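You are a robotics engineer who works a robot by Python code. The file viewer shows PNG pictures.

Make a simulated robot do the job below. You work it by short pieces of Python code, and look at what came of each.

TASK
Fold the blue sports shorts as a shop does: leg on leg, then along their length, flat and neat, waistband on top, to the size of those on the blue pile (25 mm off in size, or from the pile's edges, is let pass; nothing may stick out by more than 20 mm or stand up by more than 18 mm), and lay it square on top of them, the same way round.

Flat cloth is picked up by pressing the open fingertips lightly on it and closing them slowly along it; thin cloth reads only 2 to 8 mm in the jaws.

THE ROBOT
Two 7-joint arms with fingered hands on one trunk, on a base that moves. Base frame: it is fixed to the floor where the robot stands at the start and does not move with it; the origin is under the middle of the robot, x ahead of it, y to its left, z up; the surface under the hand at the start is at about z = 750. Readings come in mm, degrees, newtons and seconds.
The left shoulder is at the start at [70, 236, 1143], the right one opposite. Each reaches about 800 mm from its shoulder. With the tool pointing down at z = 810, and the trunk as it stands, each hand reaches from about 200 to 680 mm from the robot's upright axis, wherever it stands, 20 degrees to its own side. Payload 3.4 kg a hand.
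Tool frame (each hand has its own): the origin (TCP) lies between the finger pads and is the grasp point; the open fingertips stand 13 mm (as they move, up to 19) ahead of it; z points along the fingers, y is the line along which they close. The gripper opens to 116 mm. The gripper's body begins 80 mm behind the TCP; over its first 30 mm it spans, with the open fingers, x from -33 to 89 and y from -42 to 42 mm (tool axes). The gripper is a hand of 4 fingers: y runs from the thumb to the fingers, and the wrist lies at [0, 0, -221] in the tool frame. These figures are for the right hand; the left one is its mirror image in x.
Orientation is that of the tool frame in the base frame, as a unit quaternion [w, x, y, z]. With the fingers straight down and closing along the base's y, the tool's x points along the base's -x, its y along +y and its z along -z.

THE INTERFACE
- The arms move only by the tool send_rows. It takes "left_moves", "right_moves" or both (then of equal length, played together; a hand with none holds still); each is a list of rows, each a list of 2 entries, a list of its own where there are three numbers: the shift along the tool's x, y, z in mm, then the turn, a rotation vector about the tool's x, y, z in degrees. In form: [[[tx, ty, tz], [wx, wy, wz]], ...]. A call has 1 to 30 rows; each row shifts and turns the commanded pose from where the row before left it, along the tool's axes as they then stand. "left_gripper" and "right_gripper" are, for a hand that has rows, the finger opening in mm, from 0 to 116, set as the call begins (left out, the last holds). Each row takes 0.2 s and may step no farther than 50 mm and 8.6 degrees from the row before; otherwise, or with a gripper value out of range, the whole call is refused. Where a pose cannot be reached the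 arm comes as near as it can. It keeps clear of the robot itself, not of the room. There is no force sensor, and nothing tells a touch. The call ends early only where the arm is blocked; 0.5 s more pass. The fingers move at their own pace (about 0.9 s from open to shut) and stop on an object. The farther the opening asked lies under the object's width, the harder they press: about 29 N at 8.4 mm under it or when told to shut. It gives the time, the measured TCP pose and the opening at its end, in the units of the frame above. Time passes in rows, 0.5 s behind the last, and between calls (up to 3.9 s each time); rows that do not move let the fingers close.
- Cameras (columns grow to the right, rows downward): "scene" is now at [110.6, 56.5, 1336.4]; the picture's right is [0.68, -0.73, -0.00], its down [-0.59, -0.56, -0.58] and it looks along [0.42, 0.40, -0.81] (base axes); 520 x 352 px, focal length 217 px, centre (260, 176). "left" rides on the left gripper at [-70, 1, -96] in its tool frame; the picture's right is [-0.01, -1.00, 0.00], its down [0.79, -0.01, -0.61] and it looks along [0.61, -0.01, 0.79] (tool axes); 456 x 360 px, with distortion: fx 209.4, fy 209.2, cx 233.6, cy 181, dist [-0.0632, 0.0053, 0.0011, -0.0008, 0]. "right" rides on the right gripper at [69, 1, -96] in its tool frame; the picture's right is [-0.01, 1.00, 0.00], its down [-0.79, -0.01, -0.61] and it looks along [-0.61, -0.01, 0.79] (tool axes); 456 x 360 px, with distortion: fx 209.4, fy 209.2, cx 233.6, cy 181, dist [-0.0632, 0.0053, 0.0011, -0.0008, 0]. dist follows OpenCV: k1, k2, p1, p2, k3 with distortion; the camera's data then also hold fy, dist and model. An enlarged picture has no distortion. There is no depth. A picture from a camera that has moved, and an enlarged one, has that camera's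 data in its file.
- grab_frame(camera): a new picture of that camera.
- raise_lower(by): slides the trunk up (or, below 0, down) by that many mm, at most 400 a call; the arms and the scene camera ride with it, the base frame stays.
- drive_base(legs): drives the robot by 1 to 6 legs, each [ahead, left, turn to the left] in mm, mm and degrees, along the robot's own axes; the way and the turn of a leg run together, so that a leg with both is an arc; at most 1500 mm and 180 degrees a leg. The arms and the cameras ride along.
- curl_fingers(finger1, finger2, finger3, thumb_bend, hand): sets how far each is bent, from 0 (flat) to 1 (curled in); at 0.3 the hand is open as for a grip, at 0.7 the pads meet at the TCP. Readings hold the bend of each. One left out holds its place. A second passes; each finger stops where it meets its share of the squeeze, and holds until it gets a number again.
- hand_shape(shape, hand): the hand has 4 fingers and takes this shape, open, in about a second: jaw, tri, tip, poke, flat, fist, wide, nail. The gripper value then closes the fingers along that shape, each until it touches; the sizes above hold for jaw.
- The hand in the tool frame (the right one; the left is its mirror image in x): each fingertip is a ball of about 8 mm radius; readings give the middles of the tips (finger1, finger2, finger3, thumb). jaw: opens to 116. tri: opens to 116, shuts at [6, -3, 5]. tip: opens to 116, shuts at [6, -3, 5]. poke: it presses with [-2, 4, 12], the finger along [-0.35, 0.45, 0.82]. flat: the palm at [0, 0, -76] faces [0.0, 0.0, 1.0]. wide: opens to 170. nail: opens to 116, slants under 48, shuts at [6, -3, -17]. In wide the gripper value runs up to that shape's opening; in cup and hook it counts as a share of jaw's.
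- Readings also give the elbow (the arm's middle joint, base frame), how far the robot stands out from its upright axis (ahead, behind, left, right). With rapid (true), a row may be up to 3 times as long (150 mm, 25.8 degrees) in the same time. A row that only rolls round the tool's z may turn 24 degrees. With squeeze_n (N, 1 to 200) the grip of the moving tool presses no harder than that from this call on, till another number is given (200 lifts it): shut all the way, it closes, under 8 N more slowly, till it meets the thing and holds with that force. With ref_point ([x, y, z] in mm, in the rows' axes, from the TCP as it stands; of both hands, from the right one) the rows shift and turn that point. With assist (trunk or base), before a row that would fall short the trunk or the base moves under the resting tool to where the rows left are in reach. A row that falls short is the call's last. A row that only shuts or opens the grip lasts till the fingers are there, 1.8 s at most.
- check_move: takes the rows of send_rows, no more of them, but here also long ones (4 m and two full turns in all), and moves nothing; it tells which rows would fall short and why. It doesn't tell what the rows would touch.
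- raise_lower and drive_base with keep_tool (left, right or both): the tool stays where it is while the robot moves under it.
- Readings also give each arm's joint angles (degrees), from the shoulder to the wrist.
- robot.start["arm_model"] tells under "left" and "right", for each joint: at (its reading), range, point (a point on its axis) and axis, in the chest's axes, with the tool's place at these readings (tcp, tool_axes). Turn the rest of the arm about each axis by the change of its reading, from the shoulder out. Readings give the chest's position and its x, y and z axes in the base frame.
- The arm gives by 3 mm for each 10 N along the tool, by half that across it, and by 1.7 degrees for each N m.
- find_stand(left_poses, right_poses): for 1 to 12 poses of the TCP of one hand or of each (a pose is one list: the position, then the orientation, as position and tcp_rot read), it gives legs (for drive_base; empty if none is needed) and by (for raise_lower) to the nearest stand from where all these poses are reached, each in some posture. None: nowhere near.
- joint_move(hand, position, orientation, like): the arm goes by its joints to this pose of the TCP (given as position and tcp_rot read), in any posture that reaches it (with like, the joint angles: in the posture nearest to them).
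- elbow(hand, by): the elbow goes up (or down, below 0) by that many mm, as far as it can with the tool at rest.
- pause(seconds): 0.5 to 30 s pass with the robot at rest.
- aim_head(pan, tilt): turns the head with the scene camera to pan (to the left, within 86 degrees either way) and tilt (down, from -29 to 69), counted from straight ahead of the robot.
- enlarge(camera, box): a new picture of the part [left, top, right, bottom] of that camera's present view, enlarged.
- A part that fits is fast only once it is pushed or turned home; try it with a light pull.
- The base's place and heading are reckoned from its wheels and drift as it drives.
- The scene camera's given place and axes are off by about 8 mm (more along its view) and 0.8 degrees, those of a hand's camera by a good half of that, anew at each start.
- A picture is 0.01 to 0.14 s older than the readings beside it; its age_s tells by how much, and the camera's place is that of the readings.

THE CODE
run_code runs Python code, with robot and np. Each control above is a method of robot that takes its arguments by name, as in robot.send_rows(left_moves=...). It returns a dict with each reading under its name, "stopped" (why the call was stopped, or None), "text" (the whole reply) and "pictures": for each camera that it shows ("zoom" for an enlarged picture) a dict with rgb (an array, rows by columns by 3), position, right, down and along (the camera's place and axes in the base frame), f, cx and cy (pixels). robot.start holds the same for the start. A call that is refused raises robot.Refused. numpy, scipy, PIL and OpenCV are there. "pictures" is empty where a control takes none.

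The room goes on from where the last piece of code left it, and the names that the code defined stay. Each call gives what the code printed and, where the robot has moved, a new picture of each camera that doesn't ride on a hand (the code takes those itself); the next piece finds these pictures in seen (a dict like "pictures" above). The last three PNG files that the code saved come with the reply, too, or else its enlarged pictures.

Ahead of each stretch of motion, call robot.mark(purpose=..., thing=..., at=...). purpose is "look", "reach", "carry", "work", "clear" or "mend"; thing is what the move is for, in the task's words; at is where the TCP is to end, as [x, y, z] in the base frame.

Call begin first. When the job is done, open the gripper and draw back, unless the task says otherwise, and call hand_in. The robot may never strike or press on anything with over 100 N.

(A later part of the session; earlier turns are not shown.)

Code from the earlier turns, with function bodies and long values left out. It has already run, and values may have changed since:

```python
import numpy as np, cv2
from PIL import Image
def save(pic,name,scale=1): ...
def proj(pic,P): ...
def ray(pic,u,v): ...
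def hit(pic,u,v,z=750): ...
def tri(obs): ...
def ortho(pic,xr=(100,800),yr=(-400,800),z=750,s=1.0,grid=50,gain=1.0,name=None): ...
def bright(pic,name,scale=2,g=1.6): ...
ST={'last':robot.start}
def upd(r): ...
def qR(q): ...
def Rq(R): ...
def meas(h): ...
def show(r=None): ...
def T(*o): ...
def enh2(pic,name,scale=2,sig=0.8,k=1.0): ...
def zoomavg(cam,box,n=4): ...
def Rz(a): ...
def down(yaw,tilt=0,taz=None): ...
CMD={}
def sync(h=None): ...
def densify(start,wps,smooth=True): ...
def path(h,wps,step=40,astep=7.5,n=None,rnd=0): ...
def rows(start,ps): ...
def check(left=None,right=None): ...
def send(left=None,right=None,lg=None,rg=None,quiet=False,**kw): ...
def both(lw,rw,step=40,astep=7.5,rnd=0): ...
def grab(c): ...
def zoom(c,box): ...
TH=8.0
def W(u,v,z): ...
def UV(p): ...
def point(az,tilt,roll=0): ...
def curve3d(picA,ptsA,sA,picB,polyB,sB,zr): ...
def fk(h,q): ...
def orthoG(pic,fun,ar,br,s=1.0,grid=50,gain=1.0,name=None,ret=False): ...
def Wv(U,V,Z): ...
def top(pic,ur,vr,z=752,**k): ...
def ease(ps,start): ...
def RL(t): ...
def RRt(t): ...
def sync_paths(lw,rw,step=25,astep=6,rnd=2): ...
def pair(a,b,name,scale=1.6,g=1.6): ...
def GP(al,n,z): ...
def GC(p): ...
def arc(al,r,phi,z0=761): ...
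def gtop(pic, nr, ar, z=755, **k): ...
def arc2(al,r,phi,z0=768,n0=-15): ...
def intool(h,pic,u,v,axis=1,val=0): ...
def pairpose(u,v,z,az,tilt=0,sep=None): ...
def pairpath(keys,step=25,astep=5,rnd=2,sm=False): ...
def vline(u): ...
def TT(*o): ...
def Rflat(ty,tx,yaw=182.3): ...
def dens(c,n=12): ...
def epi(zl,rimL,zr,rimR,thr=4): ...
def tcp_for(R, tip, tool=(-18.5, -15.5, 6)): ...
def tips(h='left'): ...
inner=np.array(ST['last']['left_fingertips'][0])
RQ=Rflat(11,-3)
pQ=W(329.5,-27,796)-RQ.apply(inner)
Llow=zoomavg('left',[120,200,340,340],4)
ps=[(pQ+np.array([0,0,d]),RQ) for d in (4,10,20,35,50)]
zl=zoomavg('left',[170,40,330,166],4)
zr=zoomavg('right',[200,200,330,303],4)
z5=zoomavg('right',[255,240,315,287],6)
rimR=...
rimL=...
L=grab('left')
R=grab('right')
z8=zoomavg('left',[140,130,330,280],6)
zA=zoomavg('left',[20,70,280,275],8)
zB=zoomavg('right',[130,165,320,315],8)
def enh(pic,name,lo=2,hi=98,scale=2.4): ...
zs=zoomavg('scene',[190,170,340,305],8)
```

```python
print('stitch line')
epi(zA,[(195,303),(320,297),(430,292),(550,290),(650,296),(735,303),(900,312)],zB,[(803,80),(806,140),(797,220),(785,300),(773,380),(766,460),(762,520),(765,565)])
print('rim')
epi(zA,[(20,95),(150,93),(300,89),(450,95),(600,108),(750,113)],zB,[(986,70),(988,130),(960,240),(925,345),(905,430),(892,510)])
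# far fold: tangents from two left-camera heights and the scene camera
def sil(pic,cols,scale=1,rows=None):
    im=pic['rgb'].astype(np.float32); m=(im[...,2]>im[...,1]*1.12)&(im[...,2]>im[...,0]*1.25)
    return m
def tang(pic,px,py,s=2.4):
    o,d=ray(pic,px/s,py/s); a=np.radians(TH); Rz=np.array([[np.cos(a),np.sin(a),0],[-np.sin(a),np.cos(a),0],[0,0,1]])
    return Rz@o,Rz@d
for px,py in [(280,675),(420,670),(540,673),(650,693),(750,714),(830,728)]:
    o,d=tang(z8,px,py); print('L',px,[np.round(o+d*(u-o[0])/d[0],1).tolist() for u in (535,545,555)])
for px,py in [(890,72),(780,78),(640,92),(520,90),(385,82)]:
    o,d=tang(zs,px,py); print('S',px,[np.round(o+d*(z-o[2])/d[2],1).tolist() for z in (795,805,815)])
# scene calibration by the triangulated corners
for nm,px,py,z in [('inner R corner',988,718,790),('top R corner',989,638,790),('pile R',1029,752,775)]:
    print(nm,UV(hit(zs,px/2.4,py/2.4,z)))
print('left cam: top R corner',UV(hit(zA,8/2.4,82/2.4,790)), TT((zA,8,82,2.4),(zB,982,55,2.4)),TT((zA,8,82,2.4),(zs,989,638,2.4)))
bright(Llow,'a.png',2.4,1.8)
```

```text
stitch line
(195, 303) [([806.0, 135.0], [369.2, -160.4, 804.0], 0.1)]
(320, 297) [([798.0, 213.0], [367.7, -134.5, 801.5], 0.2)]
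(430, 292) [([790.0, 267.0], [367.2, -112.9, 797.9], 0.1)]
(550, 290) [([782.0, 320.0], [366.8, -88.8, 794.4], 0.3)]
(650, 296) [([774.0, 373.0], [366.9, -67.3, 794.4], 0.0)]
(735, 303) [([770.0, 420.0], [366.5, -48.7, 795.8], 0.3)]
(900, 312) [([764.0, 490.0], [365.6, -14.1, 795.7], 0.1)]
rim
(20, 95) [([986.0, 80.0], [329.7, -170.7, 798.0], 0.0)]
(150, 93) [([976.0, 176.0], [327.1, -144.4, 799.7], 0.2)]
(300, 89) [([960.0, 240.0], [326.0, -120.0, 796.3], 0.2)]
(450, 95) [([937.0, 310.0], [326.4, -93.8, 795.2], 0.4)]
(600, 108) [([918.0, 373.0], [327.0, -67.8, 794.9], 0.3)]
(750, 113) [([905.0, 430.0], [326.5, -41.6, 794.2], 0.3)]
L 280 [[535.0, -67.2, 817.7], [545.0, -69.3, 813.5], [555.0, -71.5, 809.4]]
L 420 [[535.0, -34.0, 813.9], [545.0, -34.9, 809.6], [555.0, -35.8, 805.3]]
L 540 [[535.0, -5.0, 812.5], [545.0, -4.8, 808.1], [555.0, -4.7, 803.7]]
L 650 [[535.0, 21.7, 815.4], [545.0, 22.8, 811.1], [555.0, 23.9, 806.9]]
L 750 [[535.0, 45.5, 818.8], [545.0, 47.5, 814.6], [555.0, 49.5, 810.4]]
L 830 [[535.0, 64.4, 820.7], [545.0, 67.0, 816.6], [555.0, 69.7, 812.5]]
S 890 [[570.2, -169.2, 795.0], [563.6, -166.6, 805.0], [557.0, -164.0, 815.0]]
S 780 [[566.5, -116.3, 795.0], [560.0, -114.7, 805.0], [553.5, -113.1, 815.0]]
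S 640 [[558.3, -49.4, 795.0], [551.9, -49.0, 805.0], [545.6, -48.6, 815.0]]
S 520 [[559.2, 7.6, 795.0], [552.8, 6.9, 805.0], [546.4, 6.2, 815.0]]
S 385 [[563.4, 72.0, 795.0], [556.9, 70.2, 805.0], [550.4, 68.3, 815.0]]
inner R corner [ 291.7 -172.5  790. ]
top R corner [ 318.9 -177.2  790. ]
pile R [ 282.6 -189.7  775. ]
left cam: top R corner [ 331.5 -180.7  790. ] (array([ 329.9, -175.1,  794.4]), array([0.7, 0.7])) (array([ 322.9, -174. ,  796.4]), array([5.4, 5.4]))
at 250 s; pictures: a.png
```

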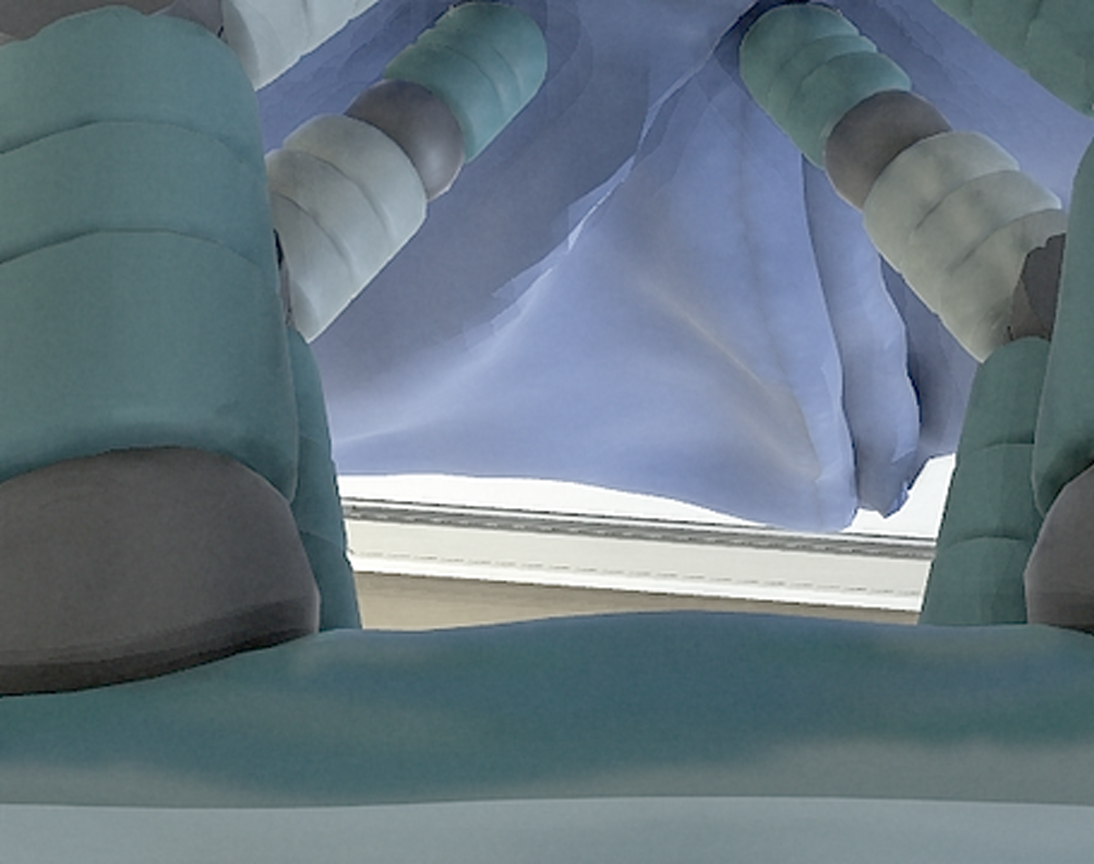

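```python
for px,py in [(345,477),(420,474),(520,478),(600,485),(700,508),(780,527),(835,531)]:
    o,d=tang(Llow,px,py); print('Llow',px,[np.round(o+d*(u-o[0])/d[0],1).tolist() for u in (515,535,545,555)])
print('crest further on')
zC=zoomavg('left',[150,150,300,268],8); enh(zC,'a.png',25,99.8)
zD=zoomavg('right',[140,225,270,328],8); enh(zD,'b.png',10,99.8)
```

```text
Llow 345 [[515.0, -55.6, 817.8], [535.0, -59.2, 812.5], [545.0, -61.1, 809.9], [555.0, -62.9, 807.3]]
Llow 420 [[515.0, -38.0, 815.9], [535.0, -40.2, 810.5], [545.0, -41.4, 807.8], [555.0, -42.5, 805.1]]
Llow 520 [[515.0, -14.1, 815.2], [535.0, -14.5, 809.7], [545.0, -14.6, 807.0], [555.0, -14.8, 804.2]]
Llow 600 [[515.0, 5.1, 815.4], [535.0, 6.2, 810.0], [545.0, 6.8, 807.2], [555.0, 7.4, 804.5]]
Llow 700 [[515.0, 28.9, 818.8], [535.0, 31.9, 813.6], [545.0, 33.4, 811.0], [555.0, 34.9, 808.4]]
Llow 780 [[515.0, 47.6, 821.6], [535.0, 52.0, 816.7], [545.0, 54.3, 814.2], [555.0, 56.5, 811.7]]
Llow 835 [[515.0, 60.4, 821.6], [535.0, 65.9, 816.7], [545.0, 68.7, 814.2], [555.0, 71.5, 811.7]]
crest further on
at 250 s; pictures: a.png, b.png
```

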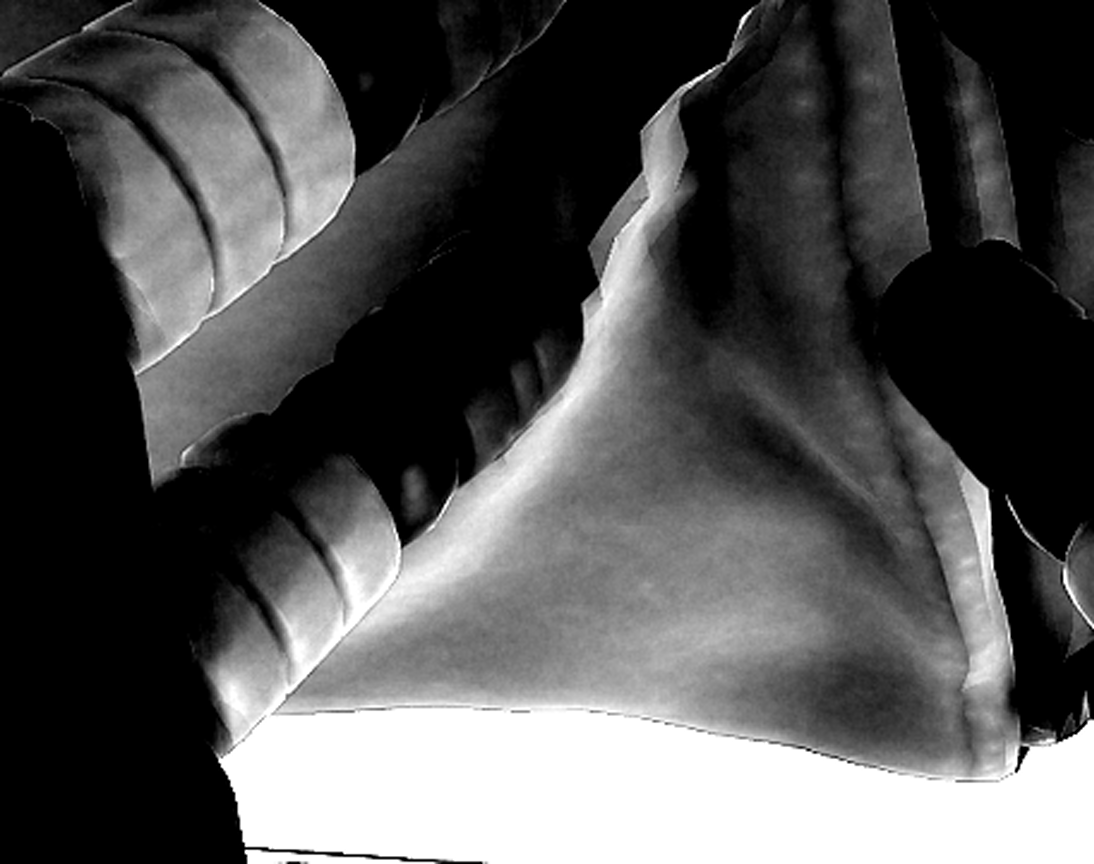

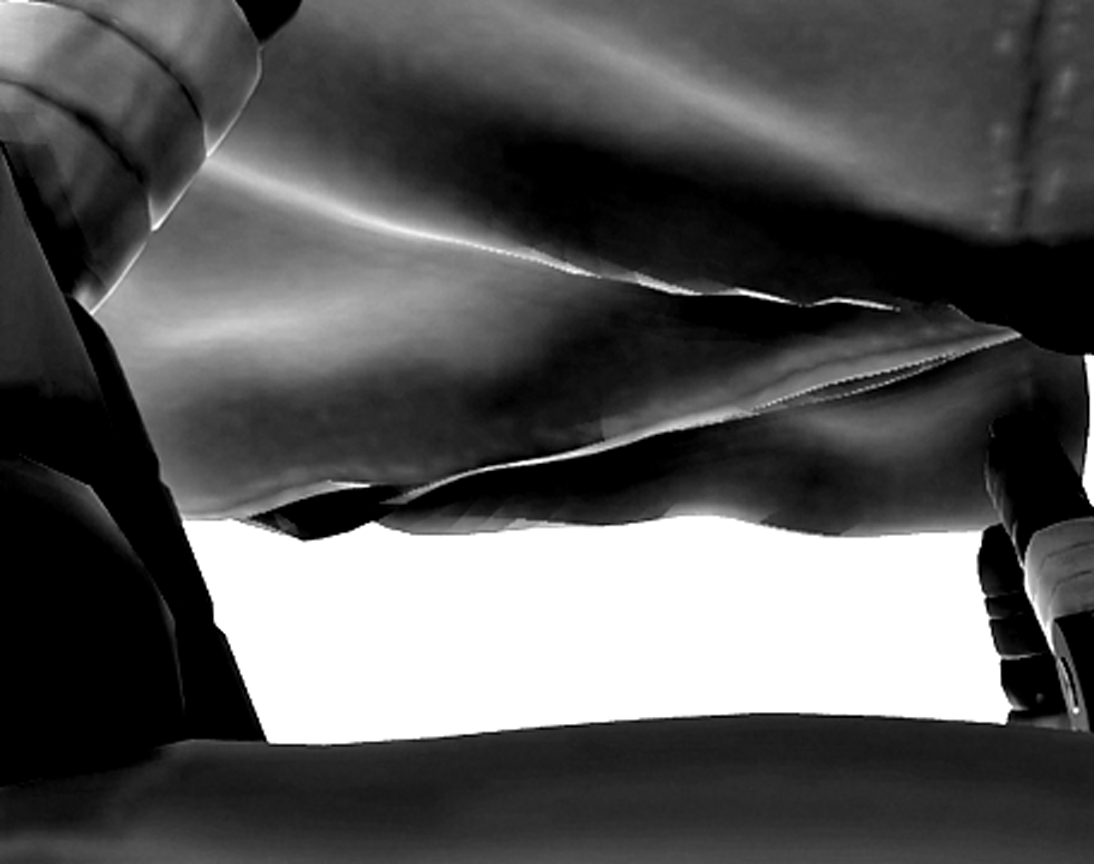

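```python
print('edge')
epi(zC,[(888,0),(905,100),(920,200),(930,250),(988,490),(1000,590),(1012,660)],zD,[(1015,335),(900,365),(760,412),(600,450),(480,470),(400,497),(370,487),(330,482),(240,518),(185,520)])
print('seam')
epi(zC,[(825,10),(833,110),(842,210),(865,320),(890,420),(915,500),(945,590)],zD,[(960,328),(860,345),(790,365),(720,402),(600,432),(500,455),(430,470),(330,478),(240,510)])
print('crest')
epi(zC,[(725,62),(680,90),(643,130),(645,175),(590,247),(583,305),(560,420),(490,495),(420,575),(370,625)],zD,[(1015,335),(950,306),(900,309),(838,298),(805,304),(738,290),(700,294),(580,270),(480,248),(390,226),(300,195),(210,158)])
print('lower edge',[UV(hit(zC,x/2.4,y/2.4,795)).tolist() for x,y in [(960,20),(990,80),(1018,240)]])
```

```text
edge
(888, 0) [([1005.0, 338.0], [367.1, 18.4, 802.9], 0.3)]
(905, 100) [([948.0, 352.0], [379.9, 22.4, 804.5], 0.1)]
(920, 200) [([877.0, 373.0], [395.4, 27.1, 806.1], 0.4)]
(930, 250) [([842.0, 385.0], [403.1, 29.8, 807.3], 0.4)]
(988, 490) [([640.0, 440.0], [449.2, 46.7, 811.7], 0.4)]
(1000, 590) [([520.0, 463.0], [477.1, 54.9, 812.6], 0.2)]
(1012, 660) [([433.0, 486.0], [497.6, 61.5, 814.3], 0.1)]
seam
(825, 10) [([960.0, 328.0], [375.0, 13.9, 800.4], 3.6)]
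(833, 110) [([935.0, 332.0], [383.0, 14.6, 804.0], 0.1)]
(842, 210) [([860.0, 345.0], [399.3, 18.1, 804.8], 0.2)]
(865, 320) [([778.0, 371.0], [417.3, 23.8, 807.6], 0.1)]
(890, 420) [([710.0, 404.0], [432.6, 29.4, 812.4], 0.1)]
(915, 500) [([630.0, 424.0], [450.6, 36.2, 813.5], 0.3)]
(945, 590) [([517.0, 451.0], [476.6, 46.0, 813.9], 0.1)]
crest
(725, 62) [([1010.0, 333.0], [368.8, 0.5, 812.5], 0.1)]
(680, 90) [([993.0, 325.0], [372.5, -3.9, 813.4], 0.0)]
(643, 130) [([955.0, 308.0], [380.5, -7.6, 811.8], 0.0)]
(645, 175) [([917.0, 308.0], [388.4, -7.0, 811.3], 0.0)]
(590, 247) [([864.0, 303.0], [399.6, -12.9, 813.5], 0.1)]
(583, 305) [([813.0, 302.0], [410.0, -13.6, 814.0], 0.1)]
(560, 420) [([670.0, 288.0], [439.1, -16.2, 812.1], 0.1)]
(490, 495) [([580.0, 270.0], [456.5, -26.4, 814.5], 0.1)]
(420, 575) [([443.0, 239.0], [482.1, -38.3, 815.0], 0.1)]
(370, 625) [([330.0, 205.0], [502.5, -48.3, 814.2], 0.0)]
lower edge [[375.4, 28.7, 795.0], [384.5, 34.3, 795.0], [413.1, 44.6, 795.0]]
at 250 s; pictures: none, as the robot has not moved
```

```python
RS=Rflat(0.5,2,yaw=172.3)
g=52; ty_=g/2+8
pS=W(397,11,804.6)-RS.apply((-19,-ty_,5))
for t in [(-19,ty_,5),(19,ty_,5),(19,-ty_,5),(-19,-ty_,5)]: print(UV(pS+RS.apply(t)))
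ps=path('left',[(pS+[0,0,42],RS),(pS+[0,0,14],RS)],step=18,astep=4,rnd=1)
ps+=[(pS+np.array([0,0,d]),RS) for d in (7,3)]
print(len(ps)); check(left=ps+[(pS,RS)])
```

```text
[387.9 -56.3 802.2]
[425.6 -61.4 802.3]
[434.7   5.9 804.8]
[397.   11.  804.6]
8
every row is in reach
left fingertips at the last pose, as now bent (base frame): [[393.0, 17.0, 802.0], [431.0, 17.0, 803.0], [430.0, 60.0, 804.0], [394.0, 59.0, 804.0]]
at 250 s; pictures: scene
```

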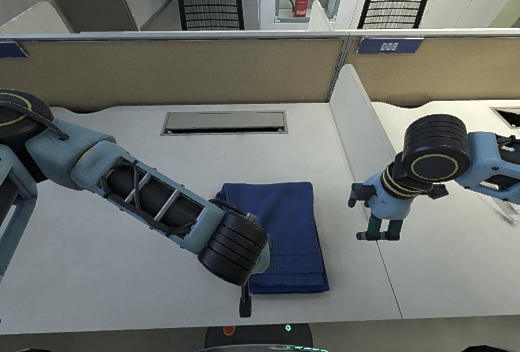

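```python
robot.mark(purpose='work',thing='blue sports shorts',at=pS.tolist())
ps.append((pS+np.array([0,0,0.5]),RS))
r=send(left=ps,lg=g); tips(); print(r['left_bend'])
L=grab('left');R=grab('right');pair(L,R,'a.png')
zl=zoomavg('left',[110,70,370,275],4); bright(zl,'b.png',2.4,1.8)
zr=zoomavg('right',[170,200,330,326],4); bright(zr,'c.png',2.4,1.8)
```

```text
left at [411.8  33.2 808.6] err [ 1.   1.1 -0.4] ang 0.3 gap 52.1 tipz [3.3, 5.5, 4.2, 4.1] q [85.8, 16.5, -107.5, 112.2, 78.4, -76.4, 0.3]
[389.5 -55.7 804. ]
[427.  -60.4 802. ]
[436.    6.8 805.7]
[398.9  11.8 805.6]
[0.52, 0.52, 0.52, 0.51]
at 252 s; pictures: scene, a.png, b.png, c.png
```

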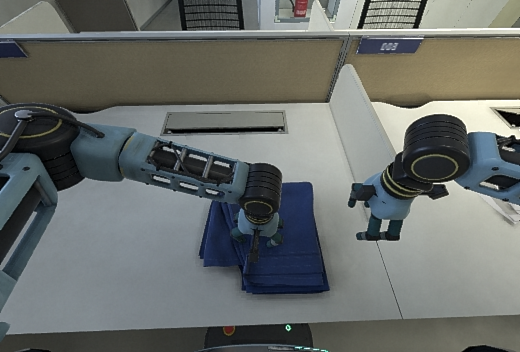

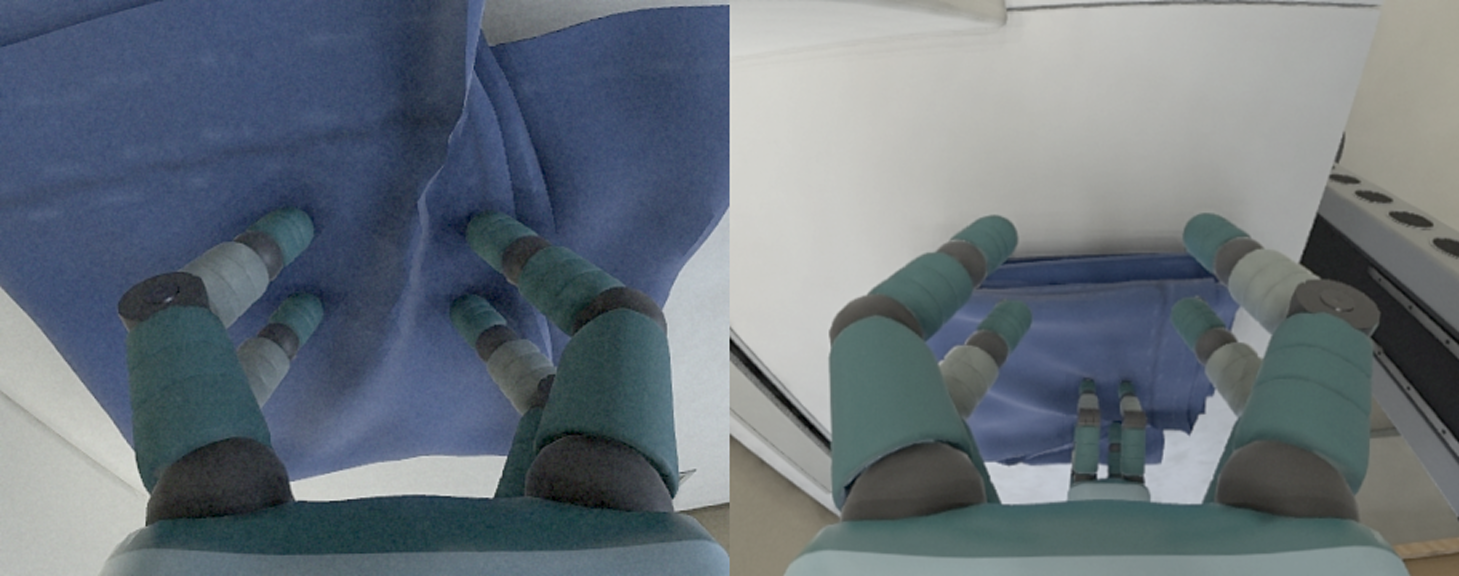

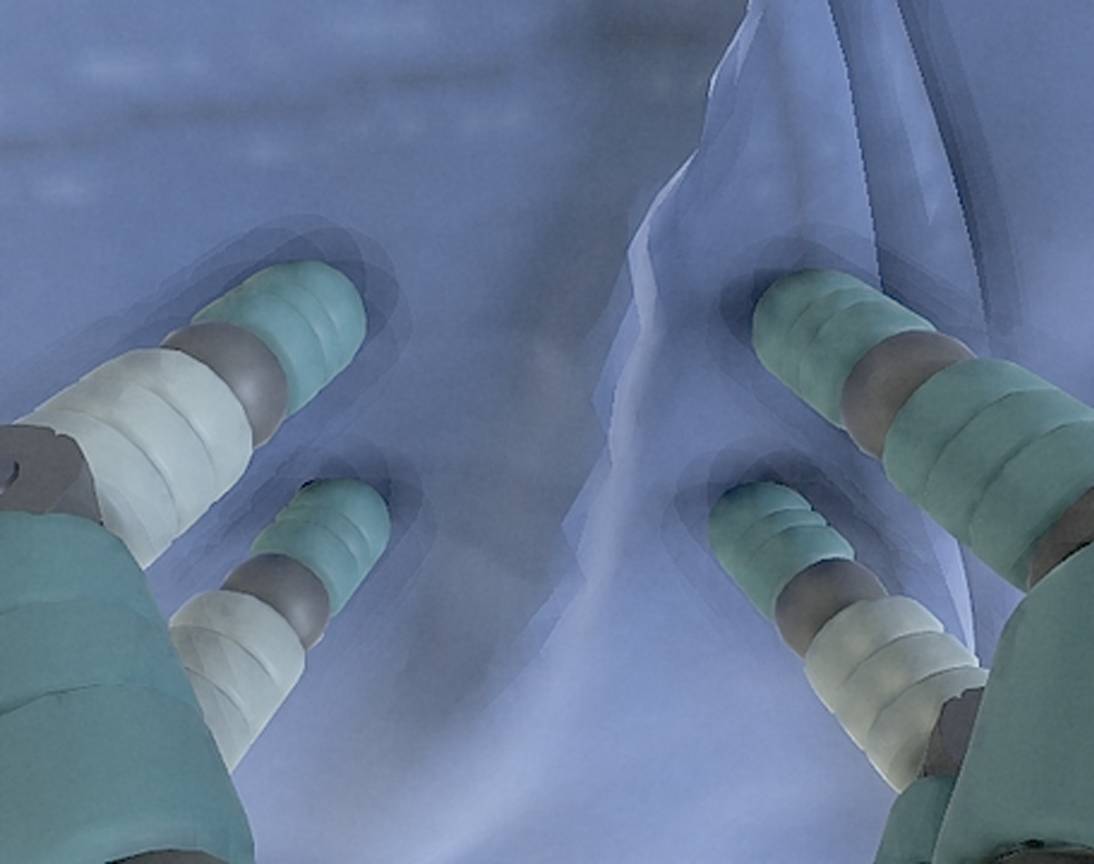

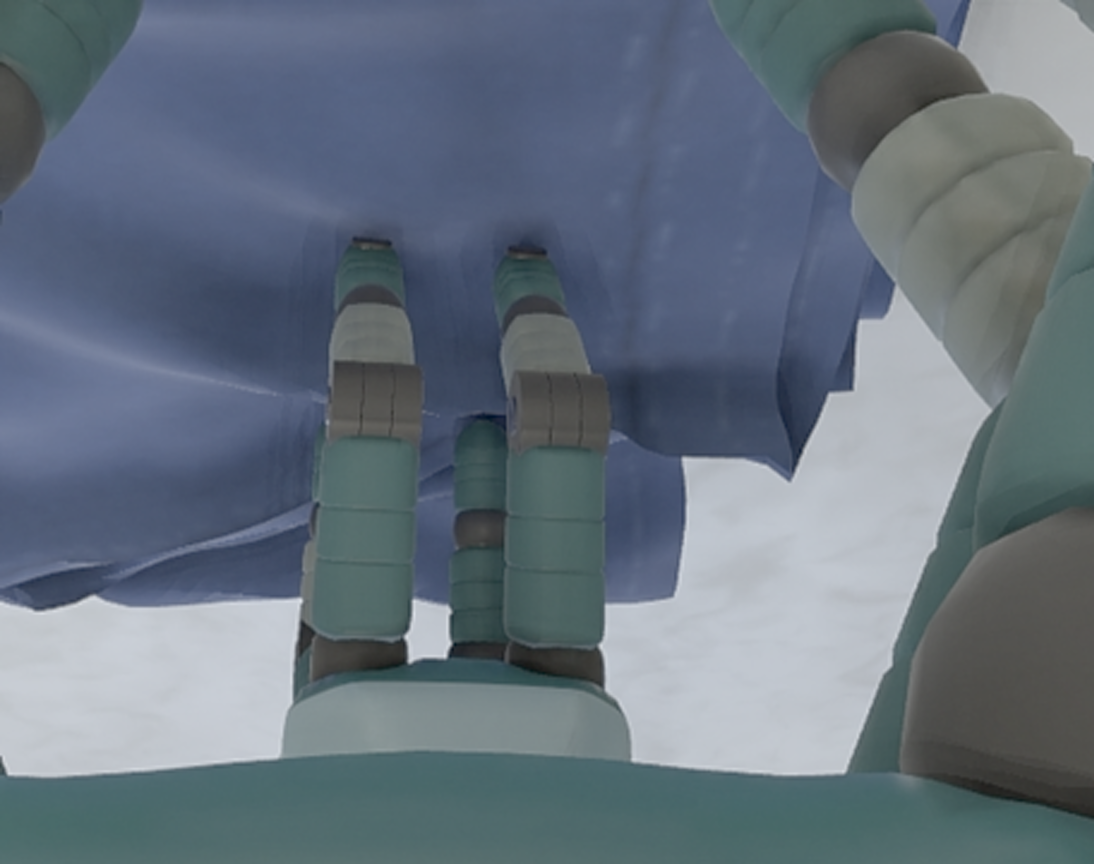

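```python
robot.mark(purpose='work',thing='blue sports shorts',at=(pS+[0,0,-1.5]).tolist())
r=send(left=[(pS+np.array([0,0,-1.5]),RS)]); tips()
r=upd(robot.curl_fingers(finger3=0.40,thumb_bend=0.39,hand='left')); tips(); print(r['left_bend'], meas('left')[0]-CMD['left'][0])
L=grab('left');R=grab('right');pair(L,R,'a.png')
zl=zoomavg('left',[140,0,400,205],4); bright(zl,'b.png',2.4,1.8)
zr=zoomavg('right',[170,200,330,326],4); bright(zr,'c.png',2.4,1.8)
```

```text
left at [411.6  33.4 806.5] err [ 0.8  1.3 -0.5] ang 0.3 gap 52.1 tipz [3.3, 5.5, 4.2, 4.1] q [85.5, 16.5, -107.7, 112.1, 78.0, -76.2, 0.3]
[389.3 -55.5 801.9]
[426.9 -60.2 799.9]
[435.8   7.  803.6]
[398.7  12.1 803.5]
[389.2 -55.6 801.7]
[426.7 -60.3 799.7]
[438.   22.9 803.7]
[401.4  30.8 803.4]
[0.52, 0.52, 0.41, 0.38] [ 0.72829614  1.21092741 -0.65663851]
at 254 s; pictures: scene, a.png, b.png, c.png
```

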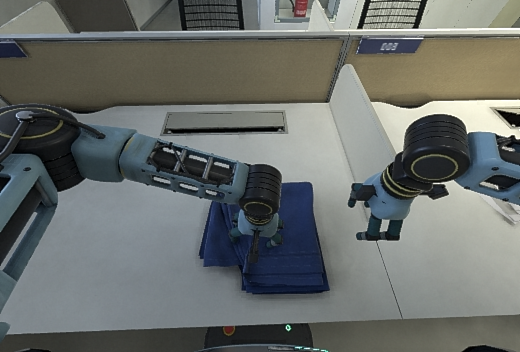

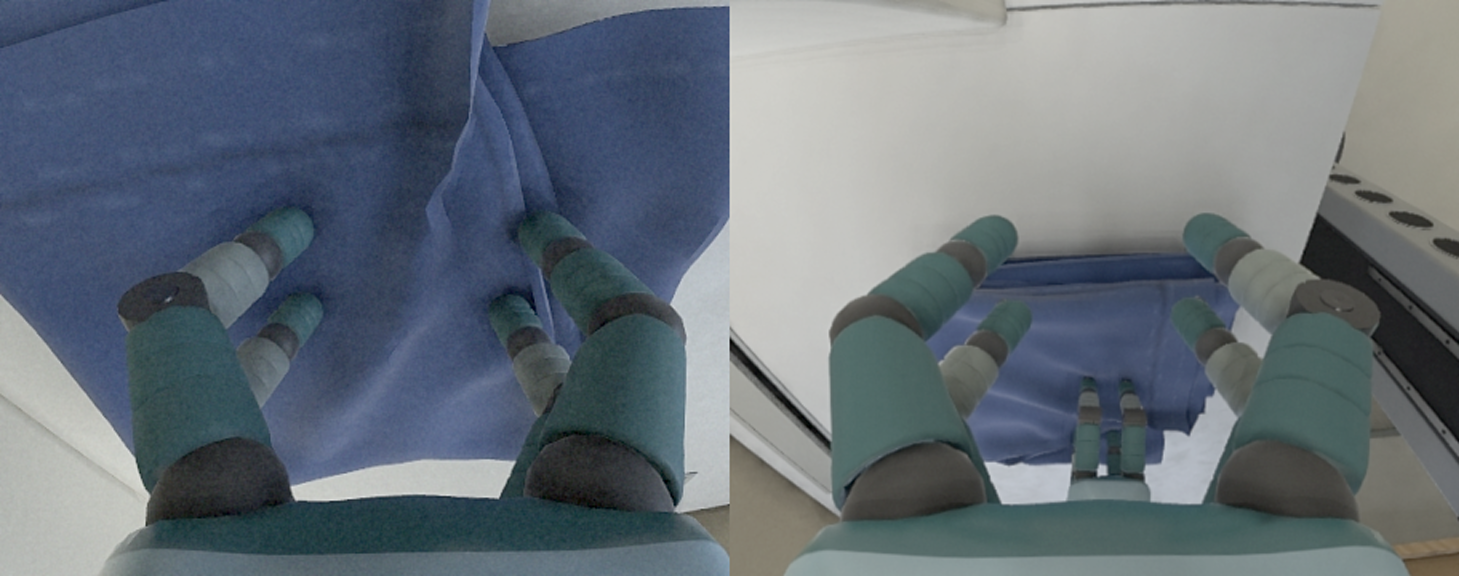

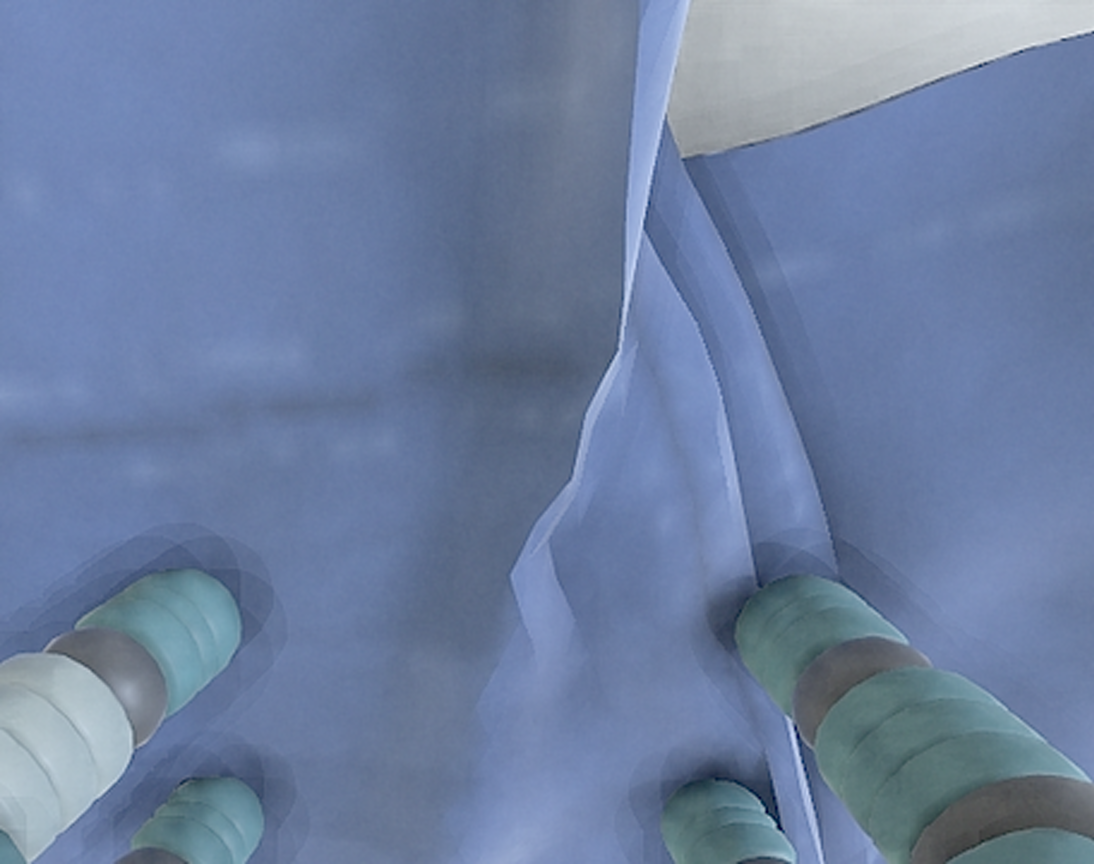

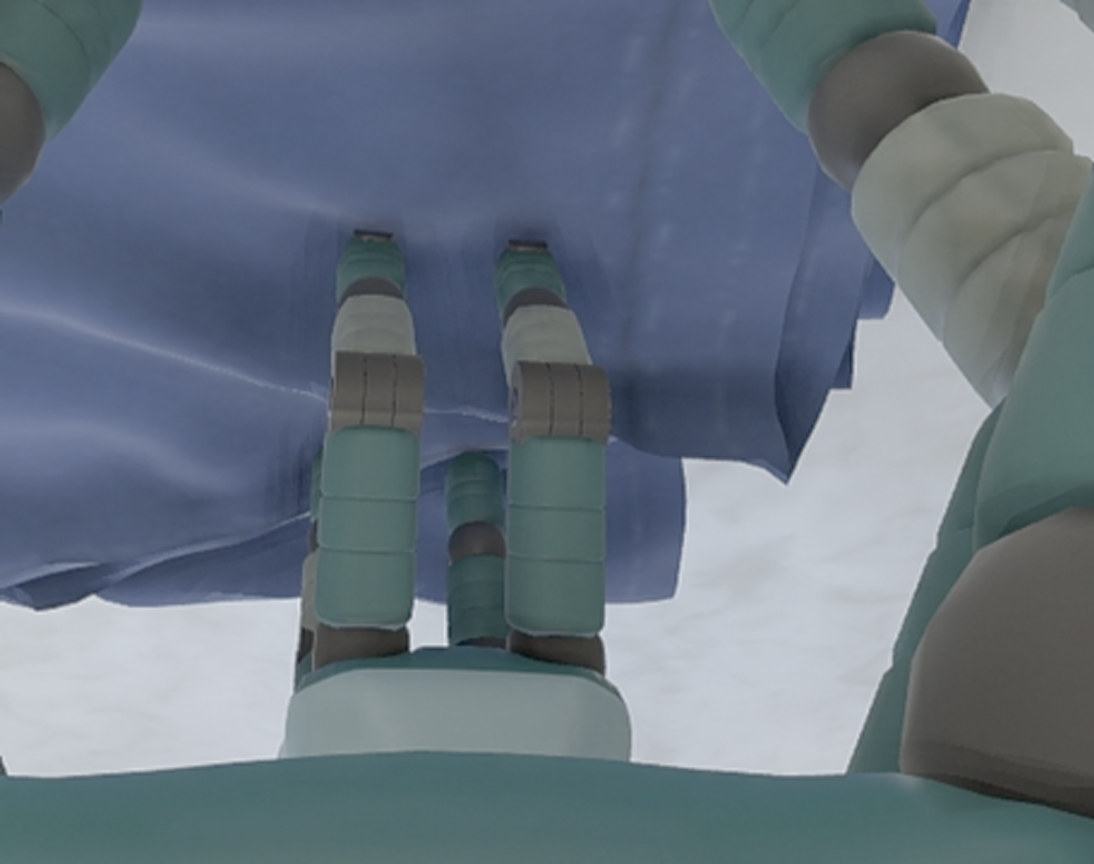

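```python
from PIL import ImageDraw
def circ(pic,name,g=1.8):
    im=(255*(pic['rgb']/255.)**(1/g)).astype(np.uint8); im=Image.fromarray(cv2.resize(im,None,fx=2.4,fy=2.4,interpolation=cv2.INTER_CUBIC)); d=ImageDraw.Draw(im)
    p,Rm=meas('left')
    for t in ST['last']['left_fingertips']:
        P=p+Rm.apply(t); x,y=(proj(pic,P)+0.5)*2.4; rr=8*pic['f']*2.4/np.linalg.norm(P-np.array(pic['position']))
        d.ellipse([x-rr,y-rr,x+rr,y+rr],outline=(255,0,0)); print(np.round([x,y,rr]))
    im.save(name)
z1=zoomavg('left',[150,110,370,284],4); circ(z1,'a.png')
z2=zoomavg('right',[205,225,275,280],6); circ(z2,'b.png')
```

```text
[108. 172.  68.]
[162. 418.  57.]
[784. 429.  55.]
[890. 181.  63.]
[713. 244.  76.]
[339. 199.  77.]
[259. 685.  64.]
[577. 718.  63.]
at 254 s; pictures: a.png, b.png
```

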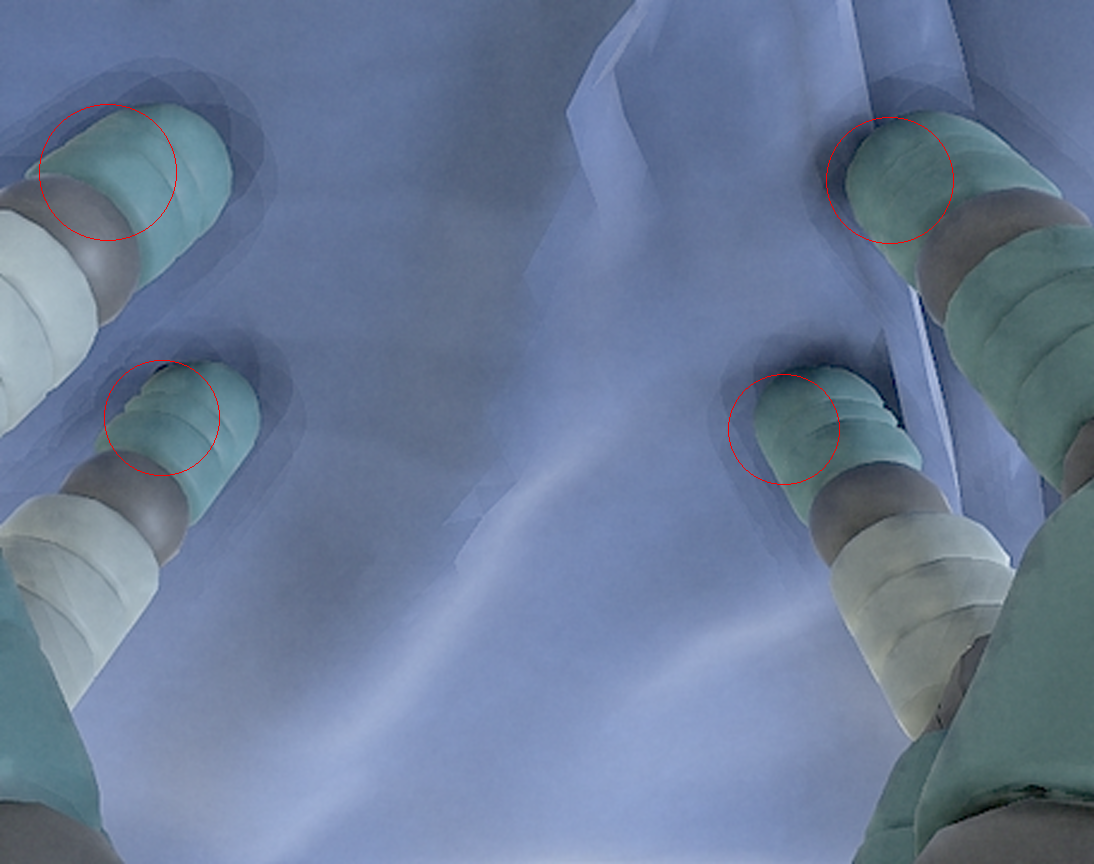

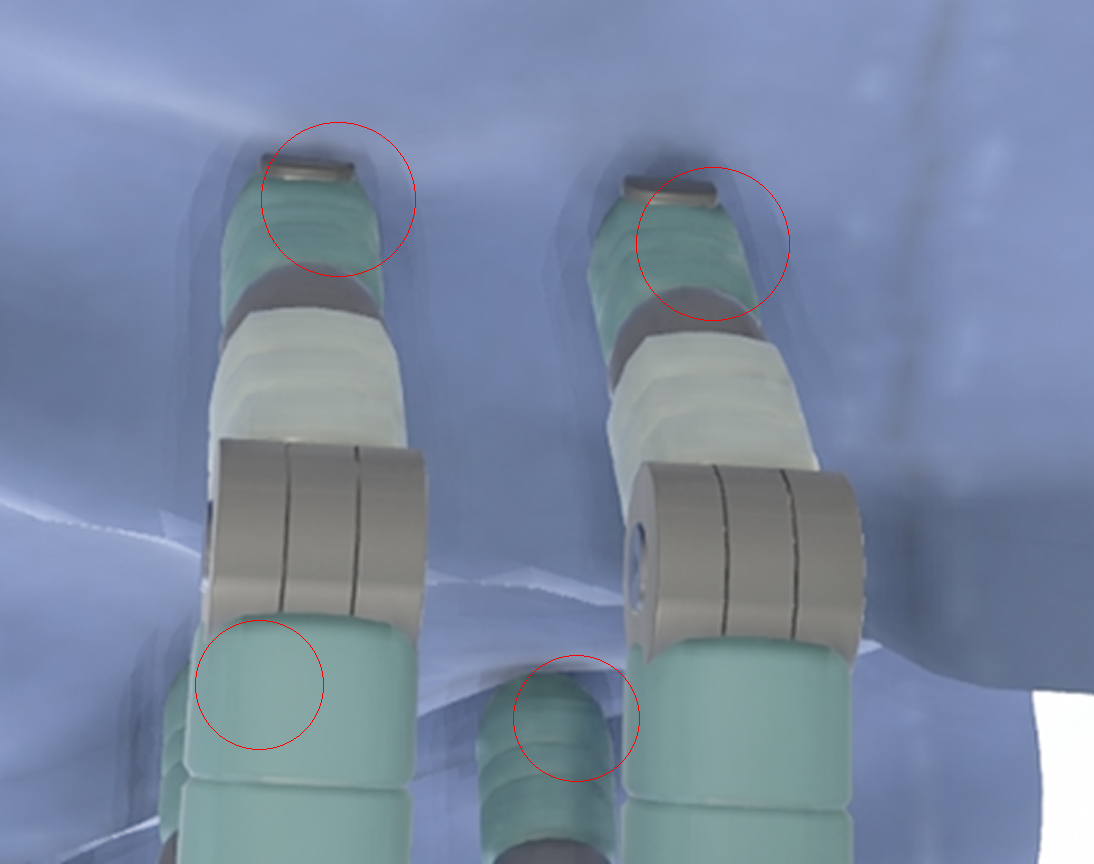

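```python
p,Rm=meas('left'); tp=[UV(p+Rm.apply(t)) for t in ST['last']['left_fingertips']]
for i,a,b in [(0,(165,170),(668,278)),(1,(205,418),(303,238)),(3,(912,176),(543,738))]:
    P,e=TT((z1,*a,2.4),(z2,*b,2.4)); print(P,tp[i],np.round(P-tp[i],1),e)
```

```text
[392.1 -49.2 800.5] [389.2 -55.6 801.7] [ 2.9  6.4 -1.2] [1.5 1.5]
[429.5 -54.5 799.2] [426.7 -60.3 799.7] [ 2.8  5.8 -0.5] [1.1 1.1]
[403.9  35.2 802.2] [401.4  30.8 803.4] [ 2.5  4.4 -1.2] [1.7 1.7]
at 254 s; pictures: none, as the robot has not moved
```

```python
pU=W(362,-18,850); RU=Rflat(4,0,yaw=180)
robot.mark(purpose='clear',thing='blue sports shorts',at=pU.tolist())
ps=[(pS+np.array([0,0,d]),RS) for d in (4,13,26)]
CM=CMD['left']; CMD['left']=ps[-1]; ps+=path('left',[(pS+[-8,0,40],RS),(pU,RU)],step=16,astep=4,rnd=1); CMD['left']=CM
r=send(left=ps)
L=grab('left');R=grab('right');pair(L,R,'a.png')
zl=zoomavg('left',[170,30,400,212],4); bright(zl,'b.png',2.4,1.8)
zr=zoomavg('right',[170,200,330,326],4); bright(zr,'c.png',2.4,1.8)
```

```text
left at [361.8  33.5 849.5] err [ 0.8  0.9 -0.5] ang 0.2 gap 72.2 tipz [3.3, 5.5, 5.8, 4.7] q [90.2, 19.2, -105.2, 127.9, 76.8, -79.2, 20.4]
at 256 s; pictures: scene, a.png, b.png, c.png
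```

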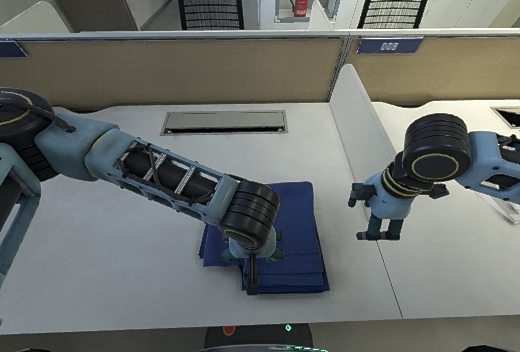

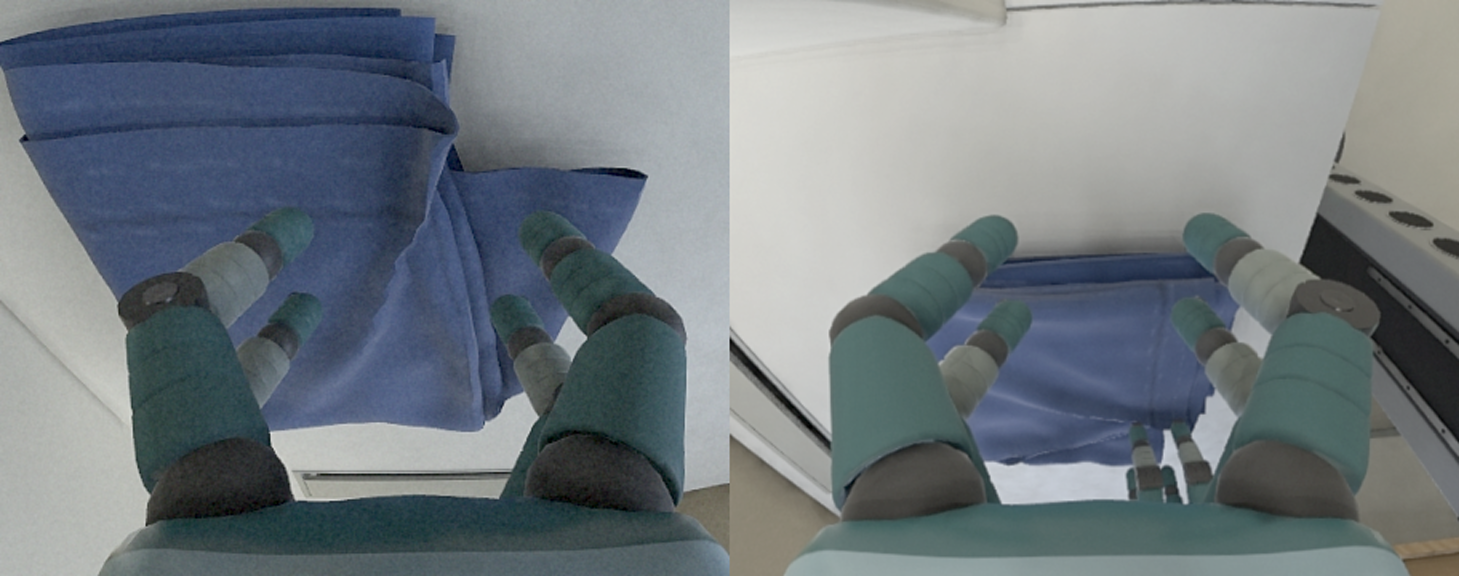

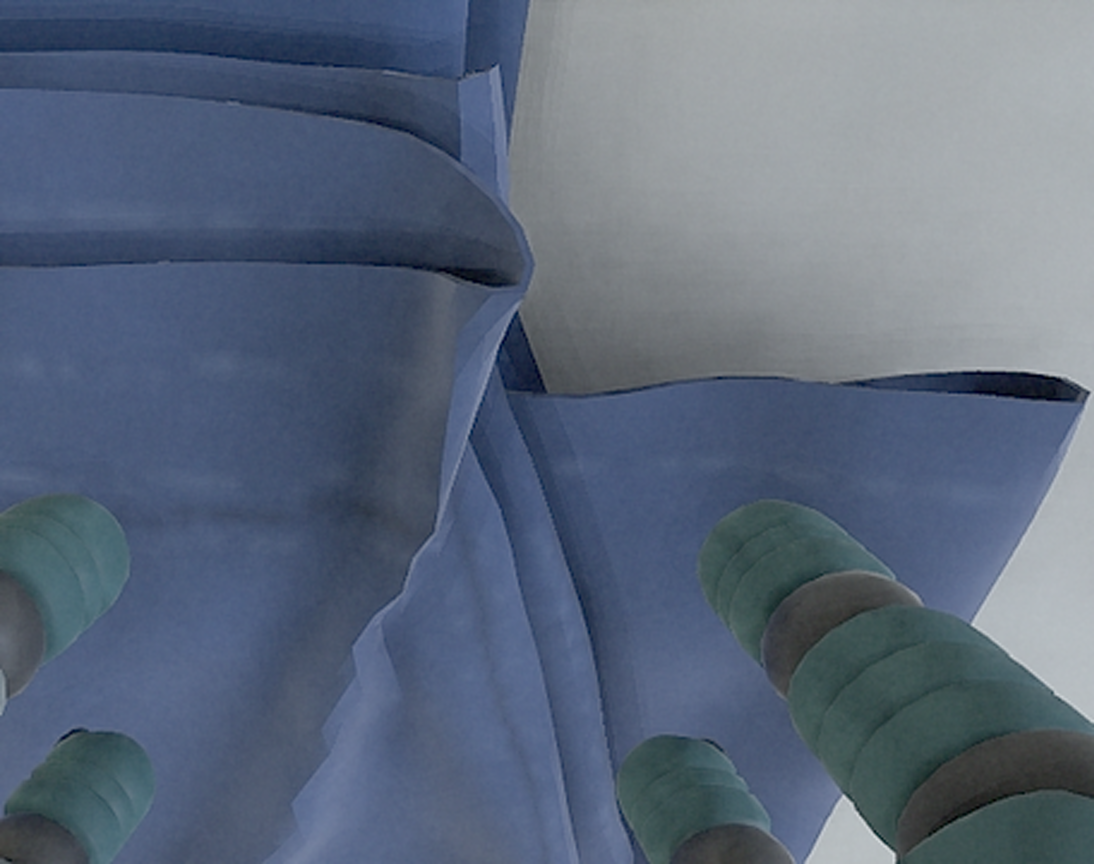

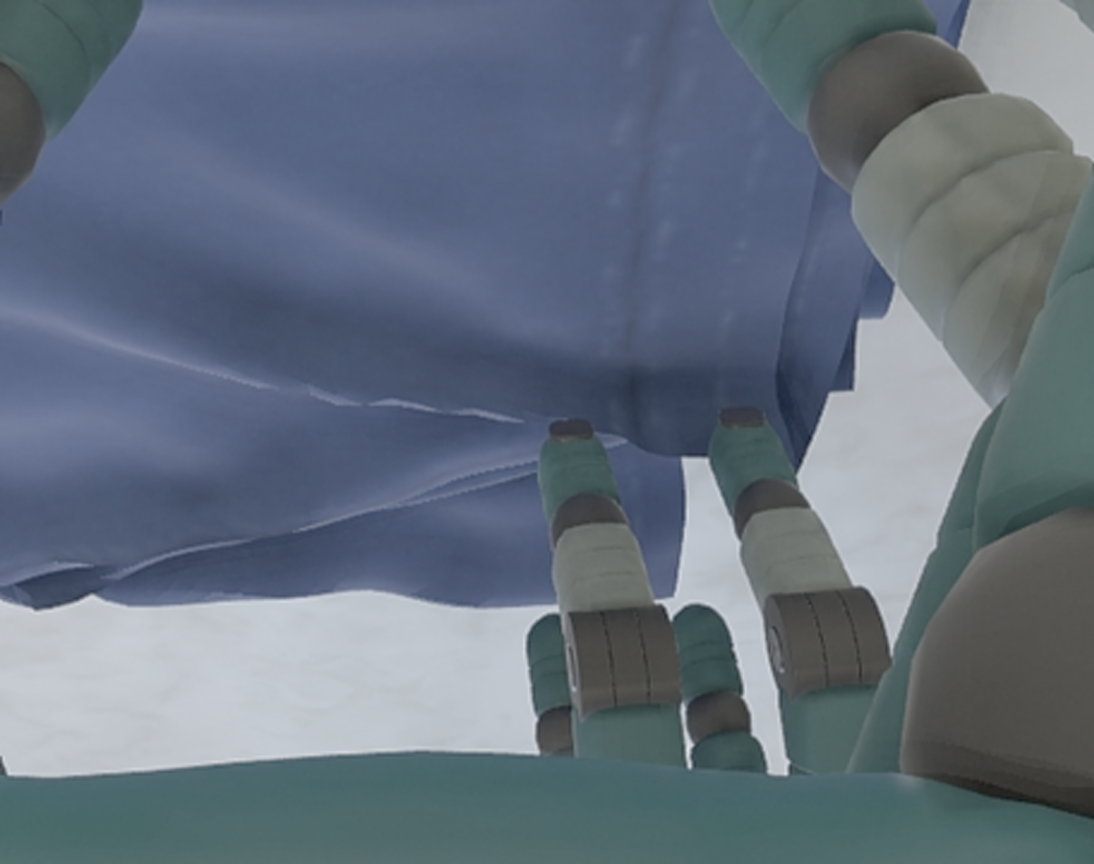

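```python
crL=[(510,290),(462,345),(447,450),(435,535),(412,565),(403,595),(378,625),(372,660),(355,705),(335,765),(305,825)]
epi(zl,crL,zr,[(790,478),(760,462),(680,457),(625,440),(545,422),(520,421),(475,410),(440,412),(385,401),(335,402),(310,393),(265,386),(150,353),(0,305)])
for p_ in crL: print(p_,UV(hit(zl,p_[0]/2.4,p_[1]/2.4,812.5))-np.array([3,5.5,0]))
print(ST['last']['left_fingertips'])
z8=zoomavg('left',[150,130,340,280],8); enh(z8,'a.png',8,99.7)
```

```text
(510, 290) [([790.0, 478.0], [323.4, 9.9, 817.1], 1.6)]
(462, 345) [([788.0, 477.0], [327.3, 3.2, 821.3], 0.0)]
(447, 450) [([720.0, 460.0], [343.5, 3.8, 816.5], 0.2)]
(435, 535) [([657.0, 450.0], [358.9, 4.2, 813.6], 0.1)]
(412, 565) [([634.0, 443.0], [364.8, 1.3, 813.2], 0.1)]
(403, 595) [([612.0, 437.0], [370.7, 0.3, 812.4], 0.2)]
(378, 625) [([592.0, 432.0], [376.1, -3.5, 813.4], 0.2)]
(372, 660) [([552.0, 424.0], [385.8, -3.6, 810.7], 0.0)]
(355, 705) [([512.0, 419.0], [395.9, -6.1, 811.1], 0.1)]
(335, 765) [([449.0, 412.0], [411.9, -9.1, 810.6], 0.0)]
(305, 825) [([381.0, 401.0], [428.8, -14.6, 811.1], 0.0)]
(510, 290) [320.2   4.6 812.5]
(462, 345) [ 3.273e+02 -7.000e-01  8.125e+02]
(447, 450) [342.5  -0.9 812.5]
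(435, 535) [356.6  -1.1 812.5]
(412, 565) [362.1  -4.2 812.5]
(403, 595) [367.9  -5.1 812.5]
(378, 625) [374.   -8.8 812.5]
(372, 660) [381.4  -9.3 812.5]
(355, 705) [391.8 -11.7 812.5]
(335, 765) [407.1 -14.7 812.5]
(305, 825) [424.3 -20.2 812.5]
[[-18.7, 34.1, 3.3], [19.1, 34.0, 5.5], [19.1, -51.2, 5.8], [-17.8, -53.1, 4.7]]
at 256 s; pictures: a.png
```

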